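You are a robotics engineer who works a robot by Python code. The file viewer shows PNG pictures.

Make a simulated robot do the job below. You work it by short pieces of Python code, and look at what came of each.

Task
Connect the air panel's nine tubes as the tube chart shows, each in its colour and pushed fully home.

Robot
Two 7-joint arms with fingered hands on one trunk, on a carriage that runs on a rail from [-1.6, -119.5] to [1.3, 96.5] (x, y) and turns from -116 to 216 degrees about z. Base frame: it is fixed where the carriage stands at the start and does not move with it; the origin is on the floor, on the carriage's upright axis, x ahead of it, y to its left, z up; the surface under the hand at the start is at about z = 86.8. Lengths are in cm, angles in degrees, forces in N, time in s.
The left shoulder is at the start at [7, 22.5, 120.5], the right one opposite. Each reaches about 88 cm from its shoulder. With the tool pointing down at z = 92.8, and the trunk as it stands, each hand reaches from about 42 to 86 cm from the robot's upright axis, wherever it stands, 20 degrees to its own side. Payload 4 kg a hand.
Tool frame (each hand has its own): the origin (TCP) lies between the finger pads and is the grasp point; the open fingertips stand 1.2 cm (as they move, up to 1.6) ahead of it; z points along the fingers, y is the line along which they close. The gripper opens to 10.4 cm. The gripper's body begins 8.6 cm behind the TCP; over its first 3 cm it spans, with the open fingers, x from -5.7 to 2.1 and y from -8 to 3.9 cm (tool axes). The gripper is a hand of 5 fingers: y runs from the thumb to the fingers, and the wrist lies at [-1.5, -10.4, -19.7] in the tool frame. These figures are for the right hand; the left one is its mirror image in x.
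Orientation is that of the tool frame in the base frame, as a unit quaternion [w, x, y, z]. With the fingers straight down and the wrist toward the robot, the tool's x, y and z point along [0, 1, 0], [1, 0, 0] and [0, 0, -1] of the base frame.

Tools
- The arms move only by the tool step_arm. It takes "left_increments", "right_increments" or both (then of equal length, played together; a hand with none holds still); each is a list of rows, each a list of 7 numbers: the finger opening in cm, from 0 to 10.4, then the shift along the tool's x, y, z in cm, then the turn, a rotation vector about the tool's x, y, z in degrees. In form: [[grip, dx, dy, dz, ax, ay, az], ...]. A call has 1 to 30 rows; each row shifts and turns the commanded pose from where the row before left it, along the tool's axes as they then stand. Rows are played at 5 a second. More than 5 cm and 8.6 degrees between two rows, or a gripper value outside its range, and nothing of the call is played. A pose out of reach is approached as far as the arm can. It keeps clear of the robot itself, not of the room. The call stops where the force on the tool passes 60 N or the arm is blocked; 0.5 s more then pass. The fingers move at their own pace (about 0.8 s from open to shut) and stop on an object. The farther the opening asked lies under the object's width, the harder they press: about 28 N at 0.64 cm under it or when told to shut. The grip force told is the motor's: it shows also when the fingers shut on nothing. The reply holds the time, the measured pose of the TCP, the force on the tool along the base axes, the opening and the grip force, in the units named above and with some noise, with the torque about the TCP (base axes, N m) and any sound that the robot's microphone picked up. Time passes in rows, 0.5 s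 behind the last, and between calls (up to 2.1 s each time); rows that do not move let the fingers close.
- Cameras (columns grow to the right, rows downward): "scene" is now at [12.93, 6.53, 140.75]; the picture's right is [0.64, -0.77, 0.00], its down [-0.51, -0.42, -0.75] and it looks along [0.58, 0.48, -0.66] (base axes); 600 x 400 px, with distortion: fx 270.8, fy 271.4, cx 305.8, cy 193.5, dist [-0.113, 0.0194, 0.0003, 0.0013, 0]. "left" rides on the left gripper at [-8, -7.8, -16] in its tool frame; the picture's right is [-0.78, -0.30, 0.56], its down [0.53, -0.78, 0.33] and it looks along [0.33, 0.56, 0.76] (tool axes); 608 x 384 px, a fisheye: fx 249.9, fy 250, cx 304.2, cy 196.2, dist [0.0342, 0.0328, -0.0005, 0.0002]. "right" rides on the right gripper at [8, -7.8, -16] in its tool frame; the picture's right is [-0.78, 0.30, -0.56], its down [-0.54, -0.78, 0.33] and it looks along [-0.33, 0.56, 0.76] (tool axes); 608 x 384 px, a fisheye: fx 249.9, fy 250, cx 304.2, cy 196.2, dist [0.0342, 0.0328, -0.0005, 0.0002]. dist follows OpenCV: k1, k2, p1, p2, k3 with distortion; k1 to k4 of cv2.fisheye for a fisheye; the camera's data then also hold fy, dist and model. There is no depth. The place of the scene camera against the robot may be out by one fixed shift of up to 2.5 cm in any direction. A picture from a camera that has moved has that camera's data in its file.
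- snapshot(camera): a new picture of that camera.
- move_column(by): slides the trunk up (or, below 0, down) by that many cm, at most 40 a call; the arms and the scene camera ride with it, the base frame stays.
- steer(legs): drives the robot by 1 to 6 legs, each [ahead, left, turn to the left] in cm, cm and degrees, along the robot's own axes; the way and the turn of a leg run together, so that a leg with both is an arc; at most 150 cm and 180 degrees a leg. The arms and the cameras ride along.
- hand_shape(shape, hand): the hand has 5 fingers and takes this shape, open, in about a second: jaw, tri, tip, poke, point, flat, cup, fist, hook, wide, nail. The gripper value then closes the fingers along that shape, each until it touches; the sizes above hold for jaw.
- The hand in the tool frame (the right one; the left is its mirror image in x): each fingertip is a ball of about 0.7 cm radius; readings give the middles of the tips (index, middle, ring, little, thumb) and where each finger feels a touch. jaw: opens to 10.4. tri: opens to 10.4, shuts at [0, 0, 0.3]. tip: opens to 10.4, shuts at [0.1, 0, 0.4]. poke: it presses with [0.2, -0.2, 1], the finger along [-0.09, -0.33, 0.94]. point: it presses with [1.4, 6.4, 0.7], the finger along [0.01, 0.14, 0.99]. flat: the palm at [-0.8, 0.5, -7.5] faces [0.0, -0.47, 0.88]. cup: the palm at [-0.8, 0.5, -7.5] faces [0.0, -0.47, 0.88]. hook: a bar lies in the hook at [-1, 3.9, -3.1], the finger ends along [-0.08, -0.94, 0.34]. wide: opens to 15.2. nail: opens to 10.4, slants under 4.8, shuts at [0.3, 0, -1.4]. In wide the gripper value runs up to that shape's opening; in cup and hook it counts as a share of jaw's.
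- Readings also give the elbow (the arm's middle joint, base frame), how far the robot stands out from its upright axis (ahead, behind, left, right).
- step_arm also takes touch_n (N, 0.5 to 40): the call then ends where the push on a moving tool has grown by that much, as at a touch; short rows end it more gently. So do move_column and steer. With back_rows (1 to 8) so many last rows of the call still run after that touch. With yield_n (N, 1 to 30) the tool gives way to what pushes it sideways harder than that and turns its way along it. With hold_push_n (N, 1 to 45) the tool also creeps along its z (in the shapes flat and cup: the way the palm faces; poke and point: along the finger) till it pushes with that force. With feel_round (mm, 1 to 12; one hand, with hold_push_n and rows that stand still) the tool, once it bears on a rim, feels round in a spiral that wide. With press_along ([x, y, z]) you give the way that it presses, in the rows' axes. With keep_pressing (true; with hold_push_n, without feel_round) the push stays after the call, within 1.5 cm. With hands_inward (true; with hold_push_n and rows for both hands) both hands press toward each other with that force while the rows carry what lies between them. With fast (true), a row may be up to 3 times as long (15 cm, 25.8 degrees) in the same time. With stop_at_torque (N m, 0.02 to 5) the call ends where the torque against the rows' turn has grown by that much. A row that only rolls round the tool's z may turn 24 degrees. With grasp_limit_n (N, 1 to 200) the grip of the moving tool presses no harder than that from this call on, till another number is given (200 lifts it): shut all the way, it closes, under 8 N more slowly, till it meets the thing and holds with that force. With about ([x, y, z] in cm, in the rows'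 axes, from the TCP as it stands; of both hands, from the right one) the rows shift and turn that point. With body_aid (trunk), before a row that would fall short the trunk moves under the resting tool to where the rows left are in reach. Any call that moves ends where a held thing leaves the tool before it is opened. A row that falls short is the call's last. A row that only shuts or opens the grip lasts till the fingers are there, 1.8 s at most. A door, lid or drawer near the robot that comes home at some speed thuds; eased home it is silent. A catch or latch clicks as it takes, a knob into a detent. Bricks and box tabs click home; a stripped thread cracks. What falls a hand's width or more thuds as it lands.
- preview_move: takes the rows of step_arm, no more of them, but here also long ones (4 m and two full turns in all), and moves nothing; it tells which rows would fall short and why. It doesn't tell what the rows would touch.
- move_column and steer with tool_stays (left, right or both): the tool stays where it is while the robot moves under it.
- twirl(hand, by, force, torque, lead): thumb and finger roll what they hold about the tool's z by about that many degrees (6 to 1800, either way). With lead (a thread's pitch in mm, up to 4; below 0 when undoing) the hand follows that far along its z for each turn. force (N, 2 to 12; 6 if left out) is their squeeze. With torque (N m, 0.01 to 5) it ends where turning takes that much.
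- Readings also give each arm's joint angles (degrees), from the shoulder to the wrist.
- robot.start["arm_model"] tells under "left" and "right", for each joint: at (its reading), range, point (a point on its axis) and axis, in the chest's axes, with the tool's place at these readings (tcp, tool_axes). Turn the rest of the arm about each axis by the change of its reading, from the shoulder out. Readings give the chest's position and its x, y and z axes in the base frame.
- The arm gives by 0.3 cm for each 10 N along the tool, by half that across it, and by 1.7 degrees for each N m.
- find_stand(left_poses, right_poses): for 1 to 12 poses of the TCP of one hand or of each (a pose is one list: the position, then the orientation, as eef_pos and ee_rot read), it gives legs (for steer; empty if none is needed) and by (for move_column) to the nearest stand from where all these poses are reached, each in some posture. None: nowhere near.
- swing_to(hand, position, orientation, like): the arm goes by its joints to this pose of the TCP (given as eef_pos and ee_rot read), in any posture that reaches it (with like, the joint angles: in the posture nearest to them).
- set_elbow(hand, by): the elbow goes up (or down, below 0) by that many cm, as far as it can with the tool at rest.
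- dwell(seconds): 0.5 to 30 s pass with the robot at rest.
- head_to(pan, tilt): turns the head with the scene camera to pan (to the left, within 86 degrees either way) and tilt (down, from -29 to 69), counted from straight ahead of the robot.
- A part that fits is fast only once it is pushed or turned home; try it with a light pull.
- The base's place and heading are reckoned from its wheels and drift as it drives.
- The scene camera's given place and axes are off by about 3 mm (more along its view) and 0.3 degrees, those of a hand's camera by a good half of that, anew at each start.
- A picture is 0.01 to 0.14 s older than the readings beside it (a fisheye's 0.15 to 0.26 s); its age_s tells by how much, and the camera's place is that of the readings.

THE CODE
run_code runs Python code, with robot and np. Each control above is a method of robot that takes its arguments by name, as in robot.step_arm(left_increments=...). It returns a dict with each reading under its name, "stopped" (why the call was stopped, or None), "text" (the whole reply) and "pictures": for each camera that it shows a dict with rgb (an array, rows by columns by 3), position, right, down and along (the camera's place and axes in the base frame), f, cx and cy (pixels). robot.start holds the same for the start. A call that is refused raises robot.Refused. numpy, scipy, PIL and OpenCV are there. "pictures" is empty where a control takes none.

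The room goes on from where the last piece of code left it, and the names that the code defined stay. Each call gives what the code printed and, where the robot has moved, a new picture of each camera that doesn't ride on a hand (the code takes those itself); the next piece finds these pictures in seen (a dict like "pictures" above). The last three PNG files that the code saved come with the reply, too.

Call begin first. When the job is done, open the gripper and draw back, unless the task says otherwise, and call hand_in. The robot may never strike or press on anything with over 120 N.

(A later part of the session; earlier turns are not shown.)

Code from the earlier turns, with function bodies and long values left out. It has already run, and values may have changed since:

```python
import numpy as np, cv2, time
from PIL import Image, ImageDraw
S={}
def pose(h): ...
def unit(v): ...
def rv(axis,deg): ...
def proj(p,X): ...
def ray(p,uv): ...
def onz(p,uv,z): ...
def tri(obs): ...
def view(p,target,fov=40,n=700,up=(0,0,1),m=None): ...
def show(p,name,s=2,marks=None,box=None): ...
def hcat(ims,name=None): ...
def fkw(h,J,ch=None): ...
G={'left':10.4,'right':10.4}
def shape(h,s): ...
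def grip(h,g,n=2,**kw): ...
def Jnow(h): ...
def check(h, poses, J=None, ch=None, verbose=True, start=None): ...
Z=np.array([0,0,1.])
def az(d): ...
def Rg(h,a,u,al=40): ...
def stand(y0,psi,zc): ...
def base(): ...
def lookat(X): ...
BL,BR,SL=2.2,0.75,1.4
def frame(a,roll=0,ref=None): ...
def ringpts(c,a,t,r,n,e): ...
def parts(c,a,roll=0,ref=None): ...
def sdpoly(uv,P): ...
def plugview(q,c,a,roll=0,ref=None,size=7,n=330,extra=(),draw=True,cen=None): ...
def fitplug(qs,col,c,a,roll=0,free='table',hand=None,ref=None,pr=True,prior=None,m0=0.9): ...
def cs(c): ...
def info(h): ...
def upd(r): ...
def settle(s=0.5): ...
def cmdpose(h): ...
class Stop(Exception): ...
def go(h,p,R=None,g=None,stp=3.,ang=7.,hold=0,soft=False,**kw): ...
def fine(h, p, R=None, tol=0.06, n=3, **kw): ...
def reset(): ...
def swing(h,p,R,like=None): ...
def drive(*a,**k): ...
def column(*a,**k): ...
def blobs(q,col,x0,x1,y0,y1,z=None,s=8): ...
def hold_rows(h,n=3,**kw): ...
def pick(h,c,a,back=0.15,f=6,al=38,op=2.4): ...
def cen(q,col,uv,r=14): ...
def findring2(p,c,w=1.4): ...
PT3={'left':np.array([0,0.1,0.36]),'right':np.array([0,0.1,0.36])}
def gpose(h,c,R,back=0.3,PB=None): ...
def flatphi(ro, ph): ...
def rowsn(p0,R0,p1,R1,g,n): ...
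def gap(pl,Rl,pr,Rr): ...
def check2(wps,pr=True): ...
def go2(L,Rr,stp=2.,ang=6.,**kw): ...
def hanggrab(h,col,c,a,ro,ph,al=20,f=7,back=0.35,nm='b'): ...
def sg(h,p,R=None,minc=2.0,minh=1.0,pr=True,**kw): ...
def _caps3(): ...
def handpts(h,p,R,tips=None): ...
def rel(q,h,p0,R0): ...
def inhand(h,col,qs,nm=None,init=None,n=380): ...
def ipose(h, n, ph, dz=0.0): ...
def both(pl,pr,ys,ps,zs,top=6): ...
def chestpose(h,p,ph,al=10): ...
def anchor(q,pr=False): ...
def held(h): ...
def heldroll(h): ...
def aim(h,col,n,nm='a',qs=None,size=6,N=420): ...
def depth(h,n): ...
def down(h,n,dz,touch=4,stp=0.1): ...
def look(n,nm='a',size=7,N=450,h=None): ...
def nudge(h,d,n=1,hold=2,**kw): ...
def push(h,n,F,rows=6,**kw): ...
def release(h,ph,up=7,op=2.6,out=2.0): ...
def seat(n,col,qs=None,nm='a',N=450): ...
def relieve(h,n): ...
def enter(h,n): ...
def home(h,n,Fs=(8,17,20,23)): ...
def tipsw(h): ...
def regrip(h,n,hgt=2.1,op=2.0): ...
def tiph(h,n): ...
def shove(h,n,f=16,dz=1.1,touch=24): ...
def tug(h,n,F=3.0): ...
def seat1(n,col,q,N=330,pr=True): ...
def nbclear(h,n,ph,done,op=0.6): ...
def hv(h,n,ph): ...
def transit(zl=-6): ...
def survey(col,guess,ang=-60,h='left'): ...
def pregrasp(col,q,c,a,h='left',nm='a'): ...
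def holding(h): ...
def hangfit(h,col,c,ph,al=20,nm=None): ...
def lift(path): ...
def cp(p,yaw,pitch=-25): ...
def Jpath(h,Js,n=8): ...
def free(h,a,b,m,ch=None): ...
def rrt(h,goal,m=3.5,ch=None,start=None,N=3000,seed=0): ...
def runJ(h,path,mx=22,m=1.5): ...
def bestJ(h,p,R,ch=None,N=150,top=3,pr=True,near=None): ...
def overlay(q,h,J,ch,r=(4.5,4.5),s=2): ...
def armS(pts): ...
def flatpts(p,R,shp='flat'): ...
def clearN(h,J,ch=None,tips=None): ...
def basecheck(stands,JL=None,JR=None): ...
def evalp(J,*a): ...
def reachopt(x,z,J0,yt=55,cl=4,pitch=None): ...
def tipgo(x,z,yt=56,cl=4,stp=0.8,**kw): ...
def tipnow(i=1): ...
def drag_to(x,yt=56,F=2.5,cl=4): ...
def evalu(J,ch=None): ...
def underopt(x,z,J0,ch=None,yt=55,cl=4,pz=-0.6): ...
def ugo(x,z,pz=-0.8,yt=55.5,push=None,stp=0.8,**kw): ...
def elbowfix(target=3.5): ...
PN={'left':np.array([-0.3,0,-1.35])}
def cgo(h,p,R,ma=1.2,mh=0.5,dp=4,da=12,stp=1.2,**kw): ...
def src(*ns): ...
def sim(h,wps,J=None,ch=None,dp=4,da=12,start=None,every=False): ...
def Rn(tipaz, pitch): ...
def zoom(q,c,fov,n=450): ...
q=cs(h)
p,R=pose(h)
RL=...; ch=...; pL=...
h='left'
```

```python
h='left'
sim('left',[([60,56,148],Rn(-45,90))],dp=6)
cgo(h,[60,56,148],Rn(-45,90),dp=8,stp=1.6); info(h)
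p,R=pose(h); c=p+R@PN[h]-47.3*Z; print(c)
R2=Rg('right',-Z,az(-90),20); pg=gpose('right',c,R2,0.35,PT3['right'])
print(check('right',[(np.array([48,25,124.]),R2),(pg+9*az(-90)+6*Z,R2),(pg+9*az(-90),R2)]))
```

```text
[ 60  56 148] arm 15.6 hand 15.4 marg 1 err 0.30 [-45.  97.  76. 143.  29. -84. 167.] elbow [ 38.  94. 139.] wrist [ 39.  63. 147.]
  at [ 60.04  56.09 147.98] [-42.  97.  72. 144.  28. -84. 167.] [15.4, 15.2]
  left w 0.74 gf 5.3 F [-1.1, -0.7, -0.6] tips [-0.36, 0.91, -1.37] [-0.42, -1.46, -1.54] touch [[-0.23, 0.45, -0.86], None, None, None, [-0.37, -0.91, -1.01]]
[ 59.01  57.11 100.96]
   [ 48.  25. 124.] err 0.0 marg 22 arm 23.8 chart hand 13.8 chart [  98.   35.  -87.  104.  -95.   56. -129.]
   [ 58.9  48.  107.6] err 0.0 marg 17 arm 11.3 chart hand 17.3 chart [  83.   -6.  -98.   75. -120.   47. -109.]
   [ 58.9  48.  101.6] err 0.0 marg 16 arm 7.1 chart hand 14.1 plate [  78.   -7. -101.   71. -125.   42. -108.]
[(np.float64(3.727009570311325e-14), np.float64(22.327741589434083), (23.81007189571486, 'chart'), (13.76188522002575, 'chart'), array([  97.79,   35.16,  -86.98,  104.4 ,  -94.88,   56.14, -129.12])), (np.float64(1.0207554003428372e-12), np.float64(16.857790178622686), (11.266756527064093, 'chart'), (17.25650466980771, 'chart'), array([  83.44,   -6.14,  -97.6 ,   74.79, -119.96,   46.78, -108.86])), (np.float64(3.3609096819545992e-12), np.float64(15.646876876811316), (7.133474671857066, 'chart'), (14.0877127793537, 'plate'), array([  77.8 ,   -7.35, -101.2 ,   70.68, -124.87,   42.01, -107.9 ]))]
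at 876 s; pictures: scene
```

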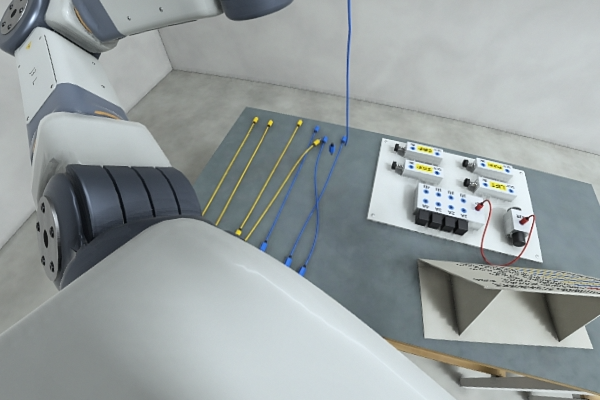

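```python
h='left'
hold_rows(h,1,grasp_limit_n=2.5); info(h)
q=cs(h); p,R=pose(h)
hcat([zoom(q,p+R@PN[h],18)],'a')
```

```text
left w 0.7 gf 3.3 F [0.0, -1.1, -0.7] tips [-0.31, 0.98, -1.33] [-0.35, -1.42, -1.49] touch [[-0.16, 0.4, -0.94], None, None, None, [-0.26, -0.77, -1.0]]
at 880 s; pictures: scene, a.png
```

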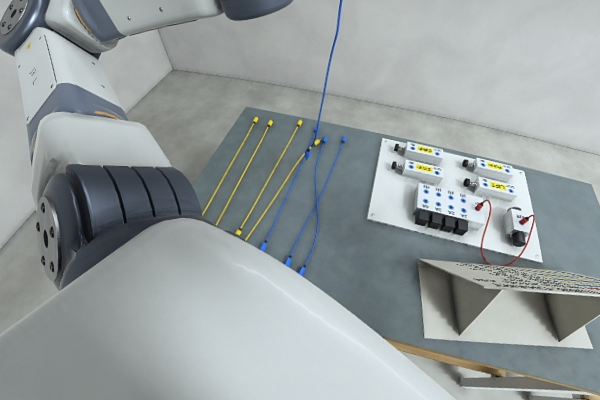

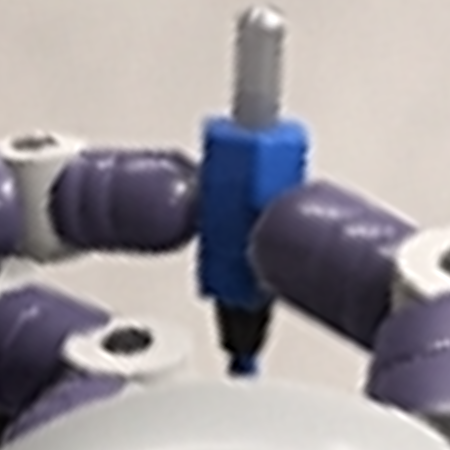

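```python
h='left'
W=[([60,52,133],Rn(-40,88)),([67,50,115],Rn(-30,70)),([74,50,98],Rn(-25,35)),([77,50,89],Rn(-25,3))]
sim(h,W,dp=6)
for w in W:
    cgo(h,*w,dp=25,da=40,stp=2.4,ma=2,mh=0.3); info(h)
q=cs(h); show(q,'a',1.5)
```

```text
[ 60  52 133] arm 16.2 hand 16.0 marg 1 err 5.24 [-65. 102.  69. 143.  14. -85. 171.] elbow [ 41.  91. 138.] wrist [ 41.  59. 137.]
[ 67  50 115] arm 17.5 hand 17.3 marg 1 err 8.74 [-65. 114.  50. 127.  24. -78. 171.] elbow [ 45.  86. 140.] wrist [ 49.  56. 129.]
[74 50 98] arm 21.7 hand 16.9 marg 1 err 8.32 [-65. 146.  23.  95.  66. -50. 171.] elbow [ 50.  70. 145.] wrist [ 61.  51. 121.]
[77 50 89] arm 21.9 hand 14.1 marg 1 err 15.02 [-65. 146.  17.  86.  94. -37. 136.] elbow [ 50.  70. 145.] wrist [ 65.  55. 121.]
  would be [-65. 102.  69. 143.  14. -85. 171.] [5.24] 17.27936547771871 17.076516868117327 [ 60.  52. 133.]
Traceback (most recent call last):
  File "code144", line 6, in <module>
    cgo(h,*w,dp=25,da=40,stp=2.4,ma=2,mh=0.3); info(h)
    ~~~^^^^^^^^^^^^^^^^^^^^^^^^^^^^^^^^^^^^^^
  File "code117", line 5, in cgo
    if e[0]>0.3 or ca<ma or chh<mh: print('  would be',np.round(J[0]),e,ca,chh,pp); raise Stop('close')
                                                                                    ^^^^^^^^^^^^^^^^^^^
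Stop: close
at 880 s; pictures: none, as the robot has not moved
```

```python
h='left'; p,R=pose(h); c=p+R@PN[h]-47.3*Z
R2=Rg('right',-Z,az(-90),20)
sg('right',[48,25,124.],R2,stp=4); 
c,a,ro,im=hangfit('right','blue',c,-90,nm='a'); info('left')
print(c,a,ro,flatphi(ro,-90))
```

```text
right at [ 48.   24.9 123.9] arm clr 23.4 chart marg 40 [  97.   35.  -86.  104.  -95.   57. -129.]
  right at [ 60.4  52.  101.6] arm clr 5.3 chart marg 9 [  72.  -14.  -94.   62. -129.   46. -114.]
  rough [ 60.52  57.23 100.78] [0.19, 0.16]
plug [ 60.68  57.33 101.07] a [ 0.03  0.06 -1.  ] az 61.2 el -86.1 roll -6 rms 0.179 dil [ 0.2  -0.46]
  left w 0.7 gf 2.3 F [-0.3, 0.6, -0.3] tips [-0.31, 0.98, -1.33] [-0.35, -1.42, -1.49] touch [[-0.17, 0.47, -0.97], None, None, None, [-0.17, -0.84, -1.0]]
[ 60.68  57.33 101.07] [ 0.03  0.06 -1.  ] -5.7968052801457155 -84.20319471985428
at 895 s; pictures: scene, a.png
```

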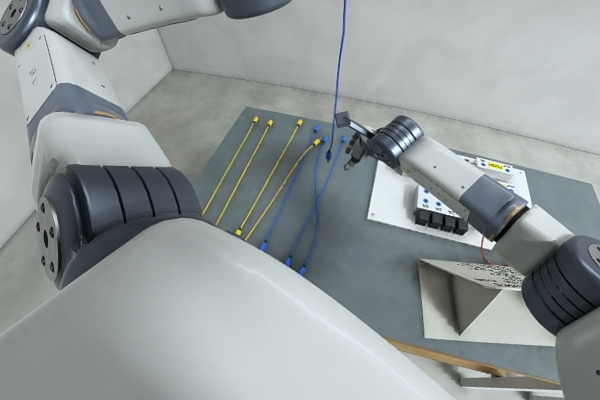

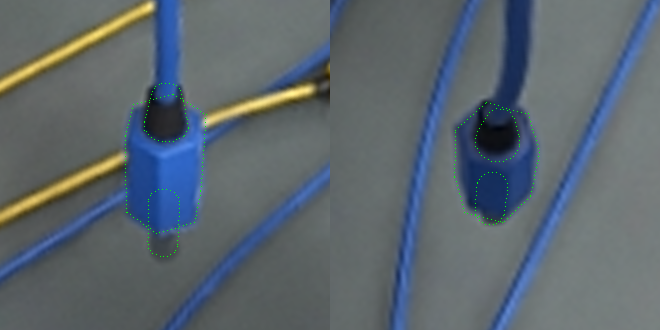

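```python
h='right'
for ph in (-54,-114):
    R2=Rg(h,a,az(ph),20); pgr=c-0.35*a-R2@PT3[h]; check(h,[(pgr+3.5*az(ph),R2),(pgr,R2)])
us=[]
for i in range(5):
    q=cs(h); uv=cen(q,'blue',proj(q,c),25); us.append((S['time'],onz(q,uv,c[2])[:2].round(2))); hold_rows(h,1)
print(us); info('left')
```

```text
[ 62.7  54.3 101.7] err 6.3 marg 1 arm 5.3 chart hand 14.4 table [  82.  -22. -112.   41.  -69.   31. -171.]
   [ 60.7  57.1 101.7] err 5.1 marg 1 arm 9.3 chart hand 14.6 table [  81.  -22. -113.   45.  -68.   29. -171.]
   [ 59.1  54.  101.7] err 0.0 marg 5 arm 4.2 chart hand 14.4 table [  69.  -18.  -94.   68. -149.   63.  -77.]
   [ 60.5  57.2 101.7] err 3.3 marg 1 arm 1.7 chart hand 14.4 table [  58.  -22.  -81.   61. -161.   66.  -88.]
[(894.6, array([60.39, 57.17])), (895.2, array([60.42, 57.21])), (895.5, array([60.37, 57.2 ])), (895.8, array([60.37, 57.21])), (896.1, array([60.37, 57.19]))]
  left w 0.7 gf 3.4 F [0.0, -0.8, -0.2] tips [-0.31, 0.98, -1.33] [-0.35, -1.42, -1.49] touch [[-0.21, 0.56, -0.98], None, None, None, [-0.21, -0.82, -0.98]]
at 896 s; pictures: scene
```

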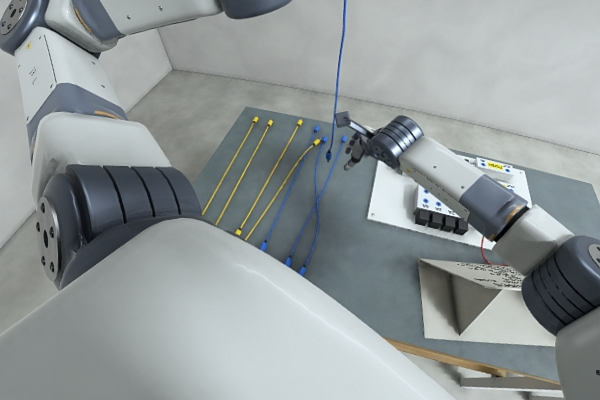

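```python
for w in (([61,50,152],Rn(-72,90)),([62,48,152],Rn(-72,90)),([60,50,153],Rn(-65,90))):
    sim('left',[w],dp=4)
    cc=np.array(w[0])+w[1]@PN['left']-47.0*Z+[1.3,0,0]
    for ph in (-80,-95):
        R2=Rg('right',-Z,az(ph),20); pgr=cc+0.35*Z-R2@PT3['right']; check('right',[(pgr+6*az(ph),R2),(pgr,R2)])
```

```text
[ 61  50 152] arm 17.3 hand 17.1 marg 4 err 0.00 [-41.  95.  73. 130.  47. -48. 150.] elbow [ 37.  94. 138.] wrist [ 45.  66. 151.]
   [ 62.8  45.3 106. ] err 0.0 marg 12 arm 7.0 chart hand 16.4 plate [  77.   -8.  -89.   58. -106.   45. -144.]
   [ 61.8  51.2 106. ] err 0.0 marg 9 arm 8.5 chart hand 18.7 table [  77.  -14.  -91.   58. -111.   45. -136.]
   [ 61.2  45.3 106. ] err 0.0 marg 13 arm 6.6 chart hand 16.3 plate [  76.   -6.  -90.   70. -127.   51. -112.]
   [ 61.7  51.3 106. ] err 0.0 marg 8 arm 8.1 chart hand 18.7 table [  76.  -15.  -91.   63. -128.   52. -109.]
[ 62  48 152] arm 17.4 hand 17.2 marg 5 err 0.00 [-42. 100.  72. 128.  43. -47. 155.] elbow [ 39.  93. 140.] wrist [ 46.  64. 151.]
   [ 63.8  43.3 106. ] err 0.0 marg 13 arm 7.0 chart hand 15.7 stop [  77.   -8.  -88.   55. -103.   44. -149.]
   [ 62.8  49.2 106. ] err 0.0 marg 10 arm 8.6 chart hand 18.3 stop [  77.  -13.  -90.   56. -108.   44. -140.]
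   [ 62.2  43.3 106. ] err 0.0 marg 14 arm 6.7 chart hand 16.1 plate [  77.   -5.  -90.   68. -124.   49. -116.]
   [ 62.7  49.3 106. ] err 0.0 marg 10 arm 8.3 chart hand 18.0 stop [  76.  -13.  -91.   62. -126.   50. -113.]
[ 60  50 153] arm 16.9 hand 16.8 marg 5 err 0.00 [-39.  99.  75. 133.  43. -60. 157.] elbow [ 38.  93. 140.] wrist [ 42.  63. 152.]
   [ 61.7  45.3 107. ] err 0.0 marg 13 arm 7.2 chart hand 16.9 plate [  77.   -6.  -89.   63. -108.   46. -140.]
   [ 60.6  51.2 107. ] err 0.0 marg 11 arm 9.0 chart hand 19.7 table [  78.  -12.  -90.   63. -113.   46. -132.]
   [ 60.1  45.2 107. ] err 0.0 marg 14 arm 6.9 chart hand 16.8 plate [  77.   -4.  -90.   74. -127.   53. -110.]
   [ 60.6  51.2 107. ] err 0.0 marg 10 arm 8.6 chart hand 19.7 table [  77.  -13.  -91.   68. -129.   54. -107.]
at 896 s; pictures: none, as the robot has not moved
```

```python
R2=Rg('right',-Z,az(-90),20)
sg('right',[58,39,108],R2,stp=3)
cgo('left',[58.5,50,153],Rn(-72,90),dp=12,da=30,stp=0.8); info('left'); settle(1.5)
p,R=pose('left'); c=p+R@PN['left']-47.0*Z+[1.3,0,0]
c,a,ro,im=hangfit('right','blue',c,-90,nm='a'); info('left')
print(c,a,ro,flatphi(ro,-90))
```

```text
right at [ 58.2  38.9 107.9] arm clr 9.0 chart marg 30 [  78.    6.  -89.   82. -120.   50. -120.]
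  at [ 58.5   49.91 152.94] [-37.  95.  74. 133.  49. -52. 151.] [19.8, 19.6]
  left w 0.7 gf 2.4 F [0.7, 0.1, -0.5] tips [-0.31, 0.98, -1.33] [-0.35, -1.42, -1.49] touch [[-0.18, 0.52, -0.89], None, None, None, [-0.2, -0.86, -1.07]]
  right at [ 59.3  45.7 107. ] arm clr 8.4 chart marg 20 [  77.   -3.  -90.   75. -124.   51. -116.]
  rough [ 59.59  51.17 105.39] [1.06, 0.91]
plug [ 59.81  51.31 105.65] a [ 0.04  0.   -1.  ] az 5.1 el -87.5 roll -5 rms 0.200 dil [ 0.13 -0.37]
  left w 0.7 gf 2.8 F [0.8, -0.1, -0.4] tips [-0.31, 0.98, -1.33] [-0.35, -1.42, -1.49] touch [[-0.08, 0.52, -0.9], None, None, None, [-0.19, -0.83, -0.98]]
[ 59.81  51.31 105.65] [ 0.04  0.   -1.  ] -5.004812474460475 -84.99518752553952
at 907 s; pictures: scene, a.png
```

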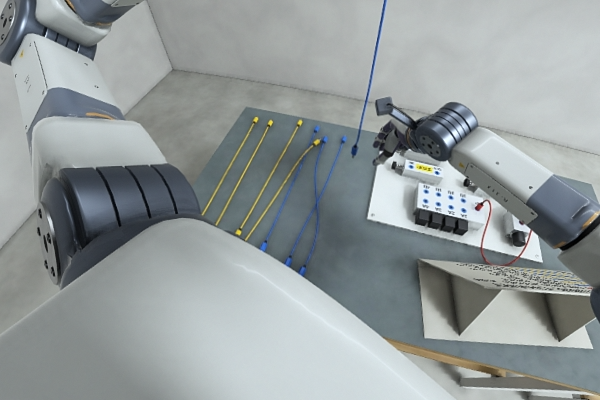

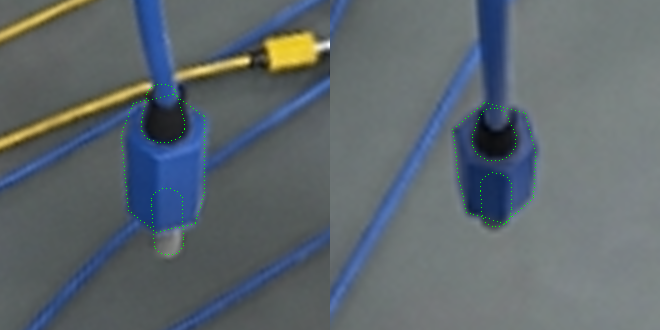

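```python
P_=parts(np.zeros(3),-Z,0); print([np.shape(x) for x in P_]); print(np.round(P_[0],2)[:6]); print(np.round(parts(np.zeros(3),-Z,10)[0],2)[:2]); print(BL,SL)
def rays(q,uv):
    uv=np.asarray(uv,float).reshape(-1,1,2); 
    Km=np.array([[q['f'],0,q['cx']],[0,q.get('fy',q['f']),q['cy']],[0,0,1]])
    D=np.array(q['dist'],float)
    xy=(cv2.fisheye.undistortPoints(uv,Km,D) if len(D)==4 else cv2.undistortPoints(uv,Km,D)).reshape(-1,2)
    d=xy[:,:1]*q['right']+xy[:,1:]*q['down']+q['along']; return d/np.linalg.norm(d,axis=1)[:,None]
q=cs('right'); print(q.keys()); print(rays(q,[[300,100]]),ray(q,[300,100]))
```

```text
[(), (), (), ()]
Traceback (most recent call last):
  File "code149", line 2, in <module>
    P_=parts(np.zeros(3),-Z,0); print([np.shape(x) for x in P_]); print(np.round(P_[0],2)[:6]); print(np.round(parts(np.zeros(3),-Z,10)[0],2)[:2]); print(BL,SL)
                                                                                 ~~^^^
KeyError: 0
at 907 s; pictures: none, as the robot has not moved
```

```python
print({k:np.shape(v) for k,v in P_.items()}); k0=list(P_)[0]
for k in P_: print(k,np.round(P_[k],2)[[0,1,-1]].tolist())
print(np.round(parts(np.zeros(3),-Z,10)[k0],2)[:2]); print(BL,SL)
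def rays(q,uv):
    uv=np.asarray(uv,float).reshape(-1,1,2); 
    Km=np.array([[q['f'],0,q['cx']],[0,q.get('fy',q['f']),q['cy']],[0,0,1]])
    D=np.array(q['dist'],float)
    xy=(cv2.fisheye.undistortPoints(uv,Km,D) if len(D)==4 else cv2.undistortPoints(uv,Km,D)).reshape(-1,2)
    d=xy[:,:1]*q['right']+xy[:,1:]*q['down']+q['along']; return d/np.linalg.norm(d,axis=1)[:,None]
q=cs('right'); print(q.keys()); print(rays(q,[[300,100]]),ray(q,[300,100]))
```

```text
{'body': (12, 3), 'stem': (24, 3), 'boot': (24, 3), 'tube': (20, 3)}
body [[0.0, 0.75, -1.1], [0.65, 0.38, -1.1], [-0.65, 0.38, 1.1]]
stem [[0.0, 0.3, -1.1], [0.15, 0.26, -1.1], [-0.15, 0.26, -2.5]]
boot [[0.0, 0.39, 1.1], [0.19, 0.34, 1.1], [-0.13, 0.22, 1.9]]
tube [[0.0, 0.2, 1.9], [0.12, 0.16, 1.9], [-0.12, 0.16, 3.7]]
[[ 0.13  0.74 -1.1 ]
 [ 0.7   0.26 -1.1 ]]
2.2 1.4
dict_keys(['position', 'right', 'down', 'along', 'f', 'cx', 'cy', 'fy', 'dist', 'model', 'age_s', 'rgb', 'tcp', 'R', 'cam', 'hands'])
[[ 0.8   0.11 -0.59]] [ 0.8   0.11 -0.59]
at 907 s; pictures: none, as the robot has not moved
```

```python
from scipy.special import erf
def facecov(q,uv,c,a,ro,sg_=0.6):
    Pp=parts(c,a,ro); B=Pp['body']; U=proj(q,B); cov=[]; polys=[]
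    fs=[[i,(i+1)%6,6+(i+1)%6,6+i] for i in range(6)]+[list(range(6)),list(range(6,12))]
    for f in fs:
        m=B[f].mean(0); n=m-c
        if n@(q['position']-m)<=0: continue
        cov.append(0.5-0.5*erf(sdpoly(uv,U[f])/(sg_*1.414))); polys.append(U[f])
    cov=np.array(cov).T
    tot=0.5-0.5*erf(sdpoly(uv,U)/(sg_*1.414)); s=cov.sum(1,keepdims=True); cov=cov/np.maximum(s,1e-6)*tot[:,None]
    return cov,tot,polys
def fitroll(qs,c,a,pr=True,masks=None):
    ros=np.arange(0,60,3.); E=np.zeros(len(ros))
    for qi,q in enumerate(qs):
        Pp=parts(c,a,0); U=proj(q,Pp['body']); lo=np.floor(U.min(0)-3).astype(int); hi=np.ceil(U.max(0)+4).astype(int)
        uv=np.stack(np.meshgrid(np.arange(lo[0],hi[0]),np.arange(lo[1],hi[1])),-1).reshape(-1,2)
        uv=uv[(uv[:,0]>=0)&(uv[:,1]>=0)&(uv[:,0]<q['rgb'].shape[1])&(uv[:,1]<q['rgb'].shape[0])]
        keep=sdpoly(uv,proj(q,np.r_[ringpts(c,a,1.0,0.62,12,frame(a)),ringpts(c,a,-1.05,0.62,12,frame(a))]))<-0.3
        front=a@(q['position']-c)<0
        for k in (('boot','tube') if front else ('stem',)): keep&=sdpoly(uv,proj(q,Pp[k]))>1.6
        if masks is not None: keep&=masks[qi](uv)
        uv=uv[keep]; y=q['rgb'][uv[:,1],uv[:,0]].astype(float); y=y/y.mean(); e=[]
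        for ro in ros:
            cov,tot,_=facecov(q,uv,c,a,ro); A=np.c_[cov,1-tot]; w=np.linalg.solve(A.T@A+0.02*np.eye(A.shape[1]),A.T@(y-y.mean(0))); e.append(((A@w-(y-y.mean(0)))**2).mean())
        e=np.array(e); E+=np.log(e)*np.sqrt(len(uv))/20
        if pr: print('   view',qi,'n',len(uv),'best',ros[e.argmin()],'contrast %.2f'%(e.max()/e.min()))
    return ros[E.argmin()]
def rollview(q,c,a,ro,n=330,size=4):
    v=view(q,c,np.degrees(size/np.linalg.norm(c-q['position'])),n); im=show(v,None,1); im2=im.copy(); d=ImageDraw.Draw(im2)
    for P in facecov(v,np.zeros((1,2)),c,a,ro)[2]: d.line([tuple(x) for x in np.r_[P,P[:1]]],fill=(0,255,0))
    return hcat([im,im2])
h='right'; R2=Rg(h,-Z,az(-90),20); pgr=gpose(h,c,R2,0.35,PT3[h]); qb=cs(h)
sg(h,pgr+9*az(-90)-6*Z,R2,pr=False,stp=1.5); settle(); qa=cs(h)
c,a,ro=fitplug([qa,qb],'blue',c,-Z,free='all',prior=lambda cc,aa:aa[:2]*6)
ro=fitroll([qa,qb],c,a); print(ro,flatphi(ro,-90)); info('left')
hcat([rollview(q,c,a,ro) for q in (qa,qb)],'a')
```

```text
plug [ 60.05  51.39 105.21] a [ 0.01 -0.02 -1.  ] az -56.8 el -88.8 roll -2 rms 0.198 dil [ 0.24 -0.26]
   view 0 n 398 best 51.0 contrast 2.13
   view 1 n 155 best 54.0 contrast 3.34
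51.0 -81.0
  left w 0.7 gf 2.7 F [-0.1, 0.8, -0.1] tips [-0.31, 0.98, -1.33] [-0.35, -1.42, -1.49] touch [[-0.11, 0.58, -0.94], None, None, None, [-0.22, -0.73, -1.0]]
at 909 s; pictures: scene, a.png
```

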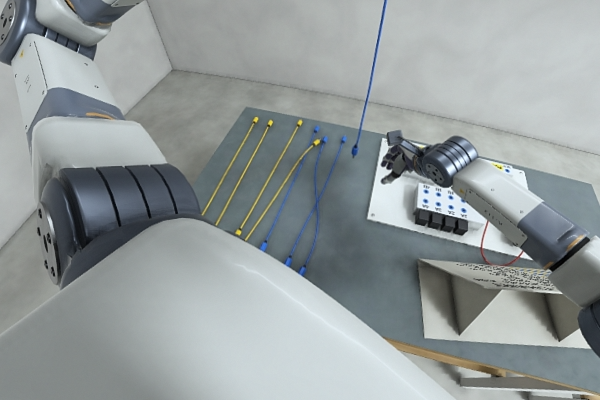

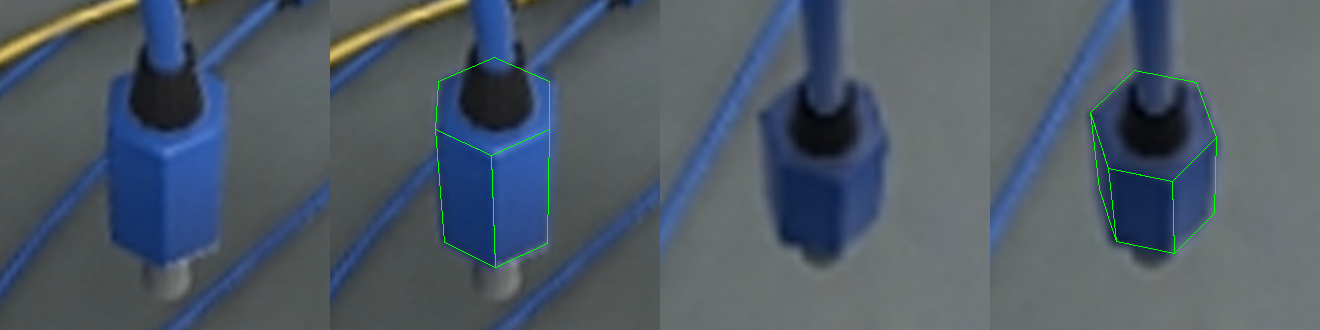

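```python
h='right'; ph=-112
R2=Rg(h,a,az(ph),20); pgr=c-0.35*a-R2@PT3[h]; o=check(h,[(pgr+8*az(ph),R2),(pgr+3.5*az(ph),R2),(pgr,R2)])
if max(x[0] for x in o)<0.05 and min(x[2][0] for x in o)>3:
    sg(h,pgr+8*az(ph),R2); RRn=hanggrab(h,'blue',c,a,ro,ph,nm='a'); info('left')
```

```text
[ 56.9  43.9 105.9] err 0.0 marg 21 arm 5.7 chart hand 15.1 plate [  74.   -2.  -92.   86. -143.   68.  -84.]
   [ 58.6  48.1 105.9] err 0.0 marg 13 arm 7.3 chart hand 18.1 plate [  74.  -10.  -92.   78. -143.   67.  -84.]
   [ 59.9  51.3 105.9] err 0.0 marg 7 arm 7.5 chart hand 18.7 table [  74.  -16.  -92.   70. -143.   66.  -85.]
  right at [ 56.9  44.1 105.9] arm clr 6.8 chart marg 19 [  73.   -2.  -90.   86. -145.   69.  -85.]
  right at [ 58.6  48.3 105.8] arm clr 6.8 chart marg 13 [  73.  -10.  -90.   78. -145.   68.  -85.]
  right w 0.33 gf 5.8 F [0.5, -0.4, -0.9] tips [0.8, 0.62, 0.47] [-0.05, -1.13, 0.29] touch [[0.25, 0.42, 0.32], [-0.58, 0.7, 0.47], None, None, [-0.27, -0.61, 0.24]]
  left w 0.7 gf 2.3 F [0.0, 0.0, -1.3] tips [-0.31, 0.98, -1.33] [-0.35, -1.42, -1.49] touch [[-0.14, 0.47, -0.89], None, None, None, [-0.2, -0.75, -0.99]]
at 917 s; pictures: scene, a.png
```

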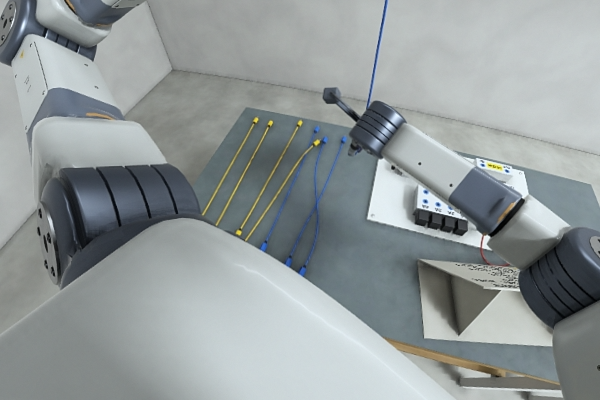

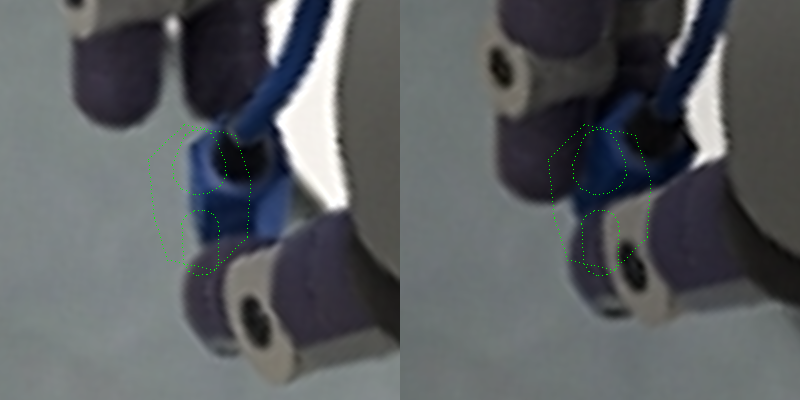

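```python
RRn=Rg('right',-Z,az(-90),20)
sg('right',[59,46,118],RRn,stp=1.5); info('right')
for W in ([([62,58,148],Rn(-72,85)),([62,64,135],Rn(-72,70)),([60,64,120],Rn(-72,50)),([58,62,106],Rn(-72,30))],
          [([66,60,148],Rn(-72,90)),([68,66,135],Rn(-72,90)),([66,66,120],Rn(-72,90)),([62,62,106],Rn(-72,90))],
          [([66,60,148],Rn(-50,90)),([70,68,135],Rn(-40,90)),([70,68,120],Rn(-40,90)),([66,62,106],Rn(-40,90))]):
    sim('left',W,dp=4); print()
```

```text
right at [ 59.1  46.  118.3] arm clr 16.7 chart marg 20 [  90.   -3.  -87.   78. -112.   57. -116.]
  right w 0.58 gf 5.2 F [-0.1, -0.8, 0.2] tips [0.8, 0.59, 0.31] [0.06, -1.03, 0.28] touch [[0.25, 0.5, 0.27], [-0.58, 0.79, 0.37], None, None, [-0.21, -0.55, 0.31]]
[ 62  58 148] arm 22.1 hand 21.9 marg 12 err 0.00 [-39.  80.  74. 129.  64. -45. 123.] elbow [ 32.  97. 131.] wrist [ 46.  74. 148.]
[ 62  64 135] arm 27.5 hand 27.3 marg 14 err 0.00 [-47.  65.  72. 130.  72. -46.  95.] elbow [ 25.  98. 125.] wrist [ 46.  79. 140.]
[ 60  64 120] arm 27.2 hand 27.2 marg 10 err 0.00 [-55.  63.  59. 134.  53. -47.  94.] elbow [ 23.  99. 126.] wrist [ 45.  76. 132.]
[ 58  62 106] arm 23.5 hand 20.6 marg 9 err 0.00 [-55.  80.  32. 134.  24. -54. 116.] elbow [ 31.  97. 130.] wrist [ 45.  69. 122.]

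[ 66  60 148] arm 22.7 hand 22.5 marg 13 err 0.00 [-42.  80.  72. 122.  63. -34. 121.] elbow [ 32.  97. 131.] wrist [ 50.  76. 147.]
[ 68  66 135] arm 28.1 hand 32.2 marg 11 err 0.00 [-55.  68.  64. 118.  73. -12.  98.] elbow [ 26.  99. 127.] wrist [ 52.  82. 134.]
[ 66  66 120] arm 26.4 hand 27.5 marg 12 err 0.00 [-48.  60.  36. 114.  61.   6.  95.] elbow [ 23.  98. 123.] wrist [ 50.  82. 119.]
[ 62  62 106] arm 13.7 hand 13.5 marg 22 err 0.00 [-34.  50.   8. 106.  53.  17.  85.] elbow [ 21.  94. 115.] wrist [ 46.  78. 105.]

[ 66  60 148] arm 20.7 hand 20.6 marg 10 err 0.00 [-42.  87.  70. 133.  30. -62. 155.] elbow [ 35.  96. 134.] wrist [ 45.  68. 146.]
[ 70  68 135] arm 24.8 hand 24.6 marg 3 err 0.00 [-51.  74.  55. 131.   1. -54. 169.] elbow [ 29.  98. 129.] wrist [ 48.  73. 133.]
[ 70  68 120] arm 24.0 hand 27.5 marg 1 err 0.00 [-28.  54.  18. 123. -27. -43. 171.] elbow [ 25.  94. 116.] wrist [ 48.  73. 118.]
[ 66  62 106] arm 11.7 hand 13.5 marg 1 err 0.00 [-20.  21.   9. 112. -59. -27. 171.] elbow [ 16.  82. 104.] wrist [ 44.  67. 104.]
at 919 s; pictures: scene
```

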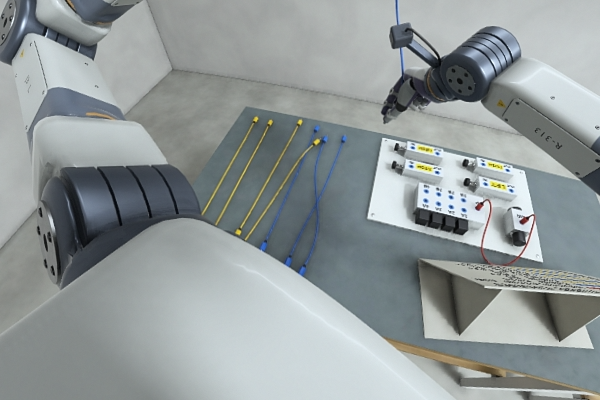

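```python
for L_,R_2 in ((([66,60,148],Rn(-72,90)),([60,45,122],RRn)),(([68,66,135],Rn(-72,90)),([60,46,126],RRn)),(([66,66,120],Rn(-72,90)),([60,47,131],RRn)),(([62,62,104],Rn(-72,90)),([60,48,134],RRn))):
    L_=(np.array(L_[0],float),L_[1]); R_2=(np.array(R_2[0],float),R_2[1])
    assert check2([(L_,R_2)],pr=False); go2(L_,R_2,stp=1.5)
    print(np.round(Jnow('left')),np.round(Jnow('right')))
info('left'); info('right'); lookat([60,55,115])
hcat([show(cs(k),None,1.3) for k in ('left','right')],'a')
```

```text
[-44.  80.  73. 122.  64. -33. 121.] [  96.   -3.  -87.   74. -104.   57. -120.]
[-47.  66.  58. 118.  77. -15.  92.] [ 101.   -5.  -88.   72.  -98.   57. -120.]
[-30.  45.  35. 114. 101. -16.  43.] [ 108.   -7.  -87.   68.  -91.   59. -123.]
[-20.  15.  30. 103. 110. -31.   3.] [ 110.   -9.  -85.   64.  -89.   62. -125.]
  left w 0.71 gf 2.2 F [0.4, -0.2, 0.6] tips [-0.31, 0.98, -1.33] [-0.35, -1.42, -1.49] touch [[-0.1, 0.5, -0.92], None, None, None, [-0.15, -0.78, -0.97]]
  right w 0.53 gf 4.9 F [0.3, 0.2, -0.7] tips [0.8, 0.59, 0.31] [0.06, -1.03, 0.28] touch [[0.25, 0.54, 0.17], [-0.65, 0.75, 0.43], None, None, [-0.18, -0.49, 0.33]]
at 931 s; pictures: scene, a.png
```

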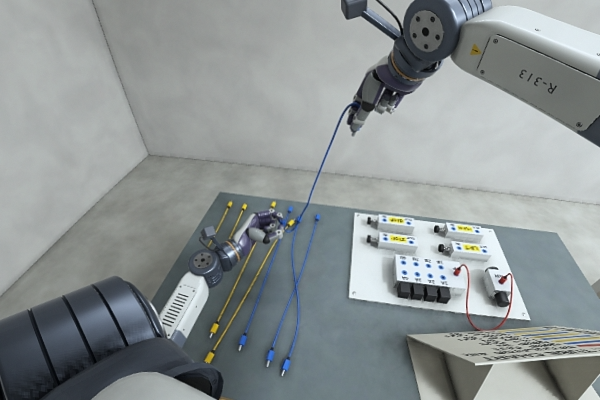

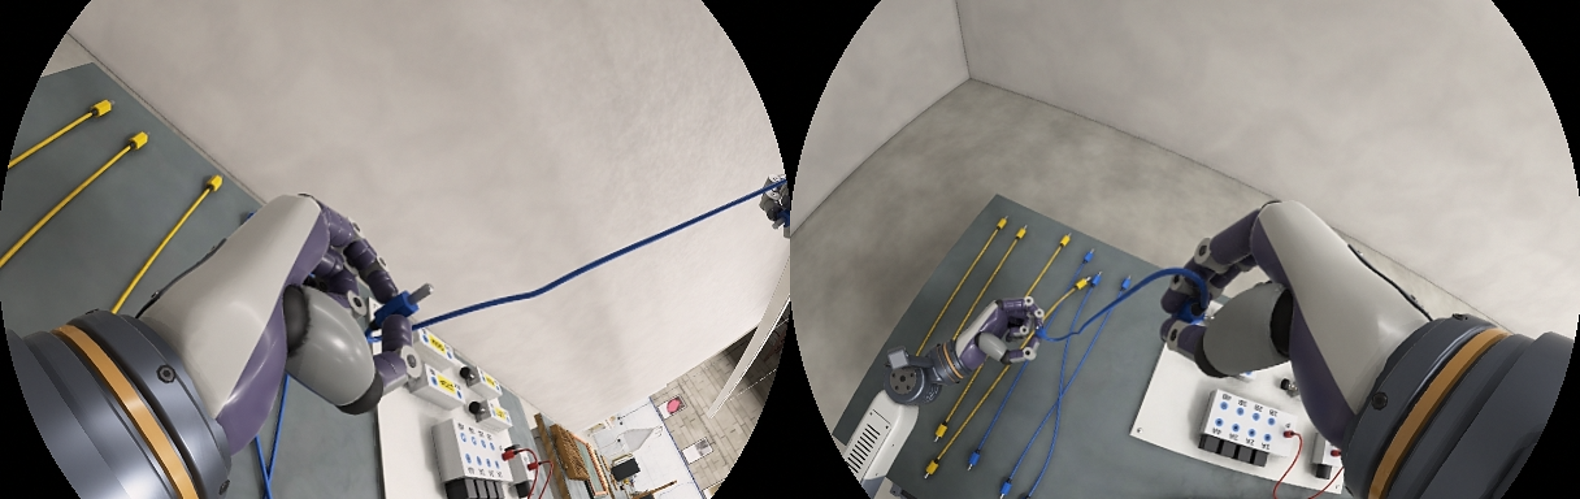

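```python
cgo('left',[60,57,103],Rn(-72,90),stp=1.0,dp=10)
grip('left',4.0,3,grasp_limit_n=7); reset()
go('left',[58,66,105],Rn(-72,90),stp=1.5); 
RLn=Rg('left',-Z,az(90),20)
sim('left',[([60,66,104],RLn),([60,64,92],RLn)])
sg('left',[60,66,104],RLn); shape('left','tri'); G['left']=10.4; grip('left',3.6,1); info('right')
hcat([show(cs(k),None,1.3) for k in ('left','right')],'a')
```

```text
at [ 60.1   57.35 102.9 ] [-21.  12.  23. 106. 108. -24.   0.] [7.9, 10.3]
[ 60  66 104] arm 13.9 hand 14.8 marg 20 err 0.00 [-38.  66.  27. 123.  47. -52.  63.] elbow [ 27.  97. 123.] wrist [ 50.  74. 122.]
[60 64 92] arm 19.2 hand 6.6 marg 23 err 0.00 [-22.  60.  -2. 111.  29. -42.  68.] elbow [ 28.  94. 118.] wrist [ 50.  72. 110.]
  left at [ 60.1  65.9 104. ] arm clr 29.3 table marg 21 [-35.  64.  26. 123.  47. -54.  61.]
  right w 0.53 gf 5.0 F [0.6, -0.3, 0.0] tips [0.76, 0.48, 0.27] [0.06, -1.03, 0.28] touch [[0.29, 0.56, 0.19], [-0.63, 0.73, 0.47], None, None, [-0.21, -0.44, 0.28]]
at 944 s; pictures: scene, a.png
```

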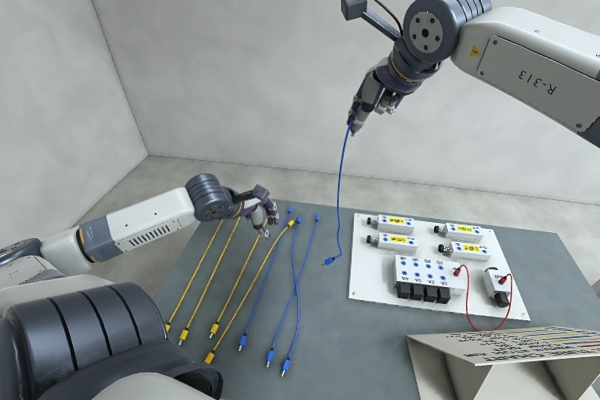

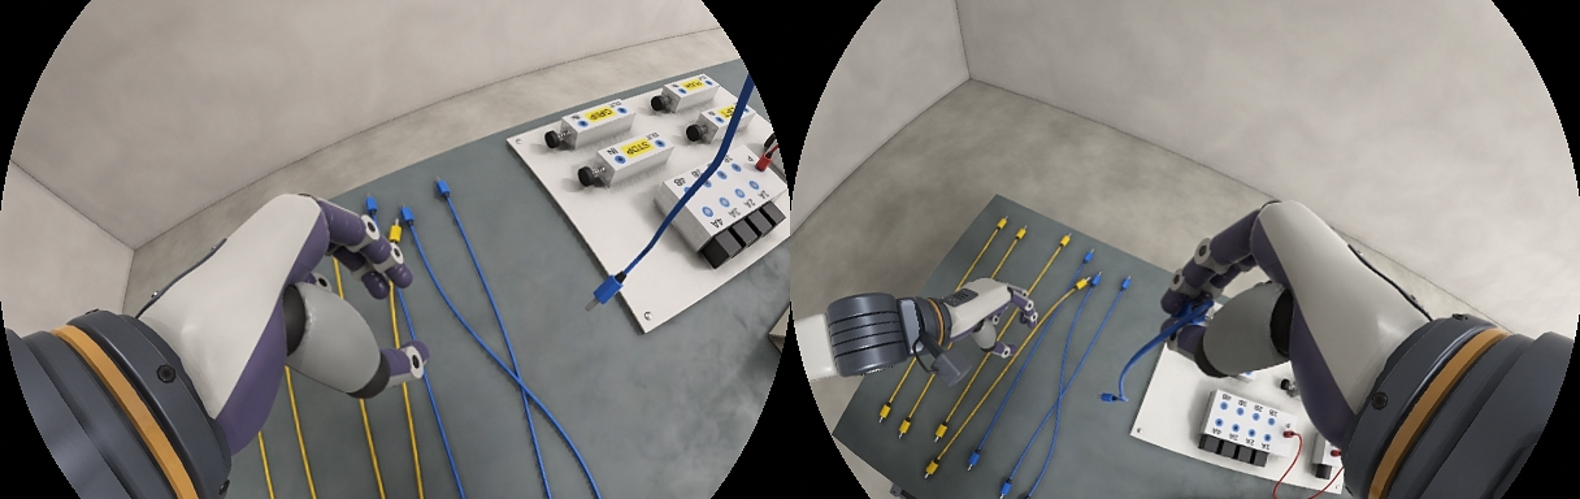

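```python
settle(3); ql,qr=cs('left'),cs('right')
ul=cen(ql,'blue',np.array([607,290])/1.3,14); ur=cen(qr,'blue',np.array([1107-790,397])/1.3,10); X0,e=tri([(ql,ul),(qr,ur)]); print(X0,e)
sg('left',X0+[1,12,0.5],RLn,pr=False); settle(); ql2=cs('left')
c,a,ro=fitplug([ql,ql2,qr],'blue',X0,unit([-0.3,0.6,-0.7]),free='all')
hcat([plugview(q,c,a,ro,n=400,size=9) for q in (ql,ql2,qr)],'a')
```

```text
[57.89 50.35 96.57] [0.2, 0.1]
plug [57.89 50.28 96.67] a [-0.14  0.77 -0.62] az 100.2 el -38.7 roll 9 rms 0.128 dil [-0.34 -0.24 -0.04]
at 948 s; pictures: scene, a.png
```

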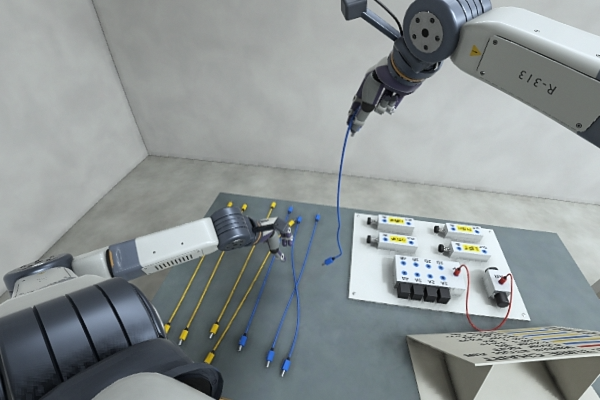

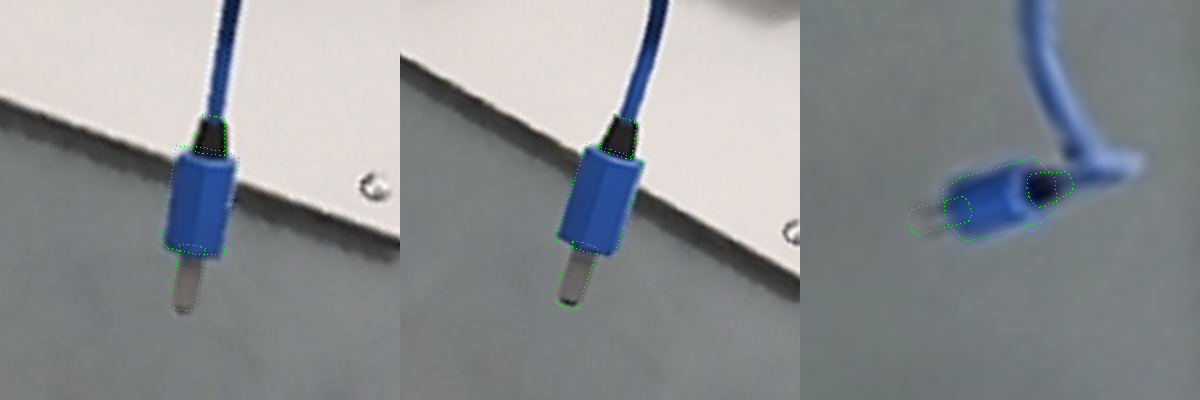

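```python
h='left'; u=unit(Z-a*(Z@a)); Rt=Rg(h,a,u,68); print(np.round(Rt,2))
pg=c-Rt@np.array([0.05,0.0,0.36])
back_=-Rt[:,2]
check(h,[(pg+5*back_,Rt),(pg,Rt)])
sg(h,pg+5*back_+[0,3,0],Rt,pr=False); sg(h,pg+2.5*back_,Rt,stp=1); settle(); q1=cs(h)
c,a,ro=fitplug([ql2,q1],'blue',c,a,free='all')
u=unit(Z-a*(Z@a)); Rt=Rg(h,a,u,68); pg=c-Rt@np.array([0.05,0.0,0.36])
go(h,pg,Rt,stp=0.6,hold=2); q2=cs(h)
hcat([plugview(q,c,a,ro,n=400,size=9) for q in (q1,q2)],'a')
```

```text
[[-0.17  0.98  0.05]
 [ 0.94  0.18 -0.28]
 [-0.29 -0.   -0.96]]
   [ 57.6  51.7 101.8] err 0.0 marg 17 arm 18.3 table hand 12.1 table [  8.  46. -19. 127.  16. -87.  80.]
   [57.9 50.3 97. ] err 0.0 marg 23 arm 16.7 table hand 9.7 table [  6.  42. -23. 121.  10. -81.  81.]
  left at [57.7 50.8 99.5] arm clr 16.9 table marg 20 [  6.  43. -19. 124.  13. -84.  79.]
plug [58.   50.05 96.26] a [-0.13  0.74 -0.66] az 100.3 el -41.6 roll -29 rms 0.121 dil [-0.24  0.01]
at 953 s; pictures: scene, a.png
```

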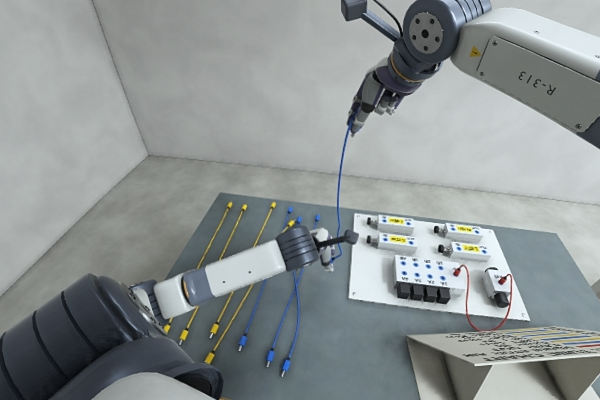

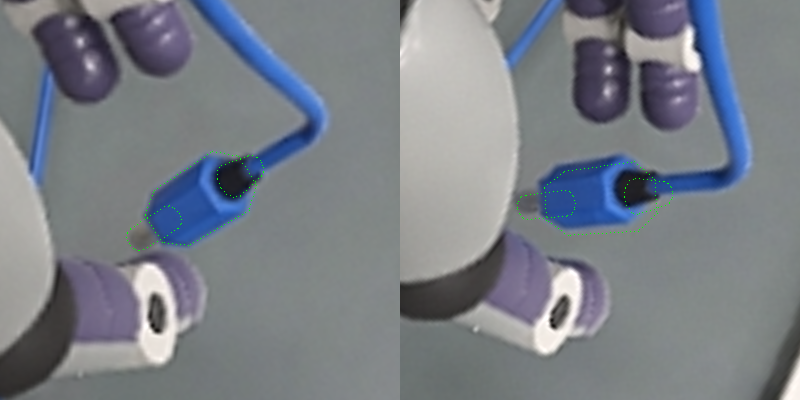

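```python
h='left'; grip(h,2.2,1,grasp_limit_n=5); G[h]=0.; hold_rows(h,5,grasp_limit_n=5); info(h); reset()
p0,R0=pose(h); kink=c-3.6*a; ax=unit(np.cross(a,-Z)); ang0=np.degrees(np.arccos(-a[2])); ims=[]
W=[(kink+rv(ax,t)@(p0-kink)+[0,0,dz],rv(ax,t)@R0) for t,dz in ((ang0*0.5,0),(ang0,-0.4),(ang0+25,-0.8))]
sim(h,W)
for w in W:
    cgo(h,*w,stp=0.8); info(h); ims.append(zoom(cs('scene'),kink+[0,0,8],26,400))
ims.append(zoom(cs('left'),kink,45,400)); hcat(ims,'a'); info('right')
```

```text
left w 0.8 gf 4.5 F [0.5, -0.8, -0.1] tips [-0.74, 0.83, 0.36] [-0.11, -1.36, 0.25] touch [[-0.66, 0.59, -0.29], [0.74, 0.58, 0.49], None, None, [0.01, -0.75, 0.21]]
[58.3 49.1 95.8] arm 16.1 hand 8.1 marg 24 err 0.00 [-11.  39. -10. 117.  11. -44.  89.] elbow [ 25.  87. 108.] wrist [ 45.  62. 109.]
[58.5 47.7 94.9] arm 10.2 hand 5.9 marg 30 err 0.00 [-16.  33.  -8. 105.  13. -11.  93.] elbow [ 21.  85. 107.] wrist [ 45.  64. 101.]
[58.8 46.3 94.7] arm 1.4 hand 1.2 marg 44 err 0.00 [-11.  28. -13.  87.  18.  22.  99.] elbow [ 22.  82. 105.] wrist [45. 64. 92.]
  at [58.32 48.95 95.71] [-11.  40. -10. 117.  11. -44.  89.] [16.0, 8.2]
  left w 0.94 gf 4.8 F [0.8, -0.8, -0.2] tips [-0.92, 0.79, 0.4] [-0.03, -1.36, 0.34] touch [[-0.77, 0.57, -0.44], [0.72, 0.57, 0.47], None, None, [0.03, -0.75, 0.27]]
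  at [58.36 47.58 94.94] [-16.  33.  -7. 105.  14. -11.  92.] [10.0, 5.7]
  left w 0.94 gf 4.5 F [0.6, -0.3, -0.4] tips [-0.92, 0.79, 0.4] [-0.03, -1.36, 0.34] touch [[-0.75, 0.63, -0.41], [0.79, 0.58, 0.44], None, None, [0.07, -0.72, 0.17]]
  at [58.67 46.29 94.73] [-11.  28. -13.  88.  20.  22.  98.] [1.5, 1.3]
  left w 0.91 gf 5.1 F [0.1, -0.1, -0.3] tips [-0.92, 0.79, 0.4] [-0.03, -1.36, 0.34] touch [[-0.72, 0.52, -0.33], [0.78, 0.6, 0.36], None, None, [0.01, -0.8, 0.19]]
  right w 0.53 gf 4.4 F [-0.6, -0.2, -1.7] tips [0.76, 0.48, 0.27] [0.06, -1.03, 0.28] touch [[0.31, 0.43, 0.17], [-0.59, 0.79, 0.58], None, None, [-0.22, -0.56, 0.36]]
at 964 s; pictures: scene, a.png
```

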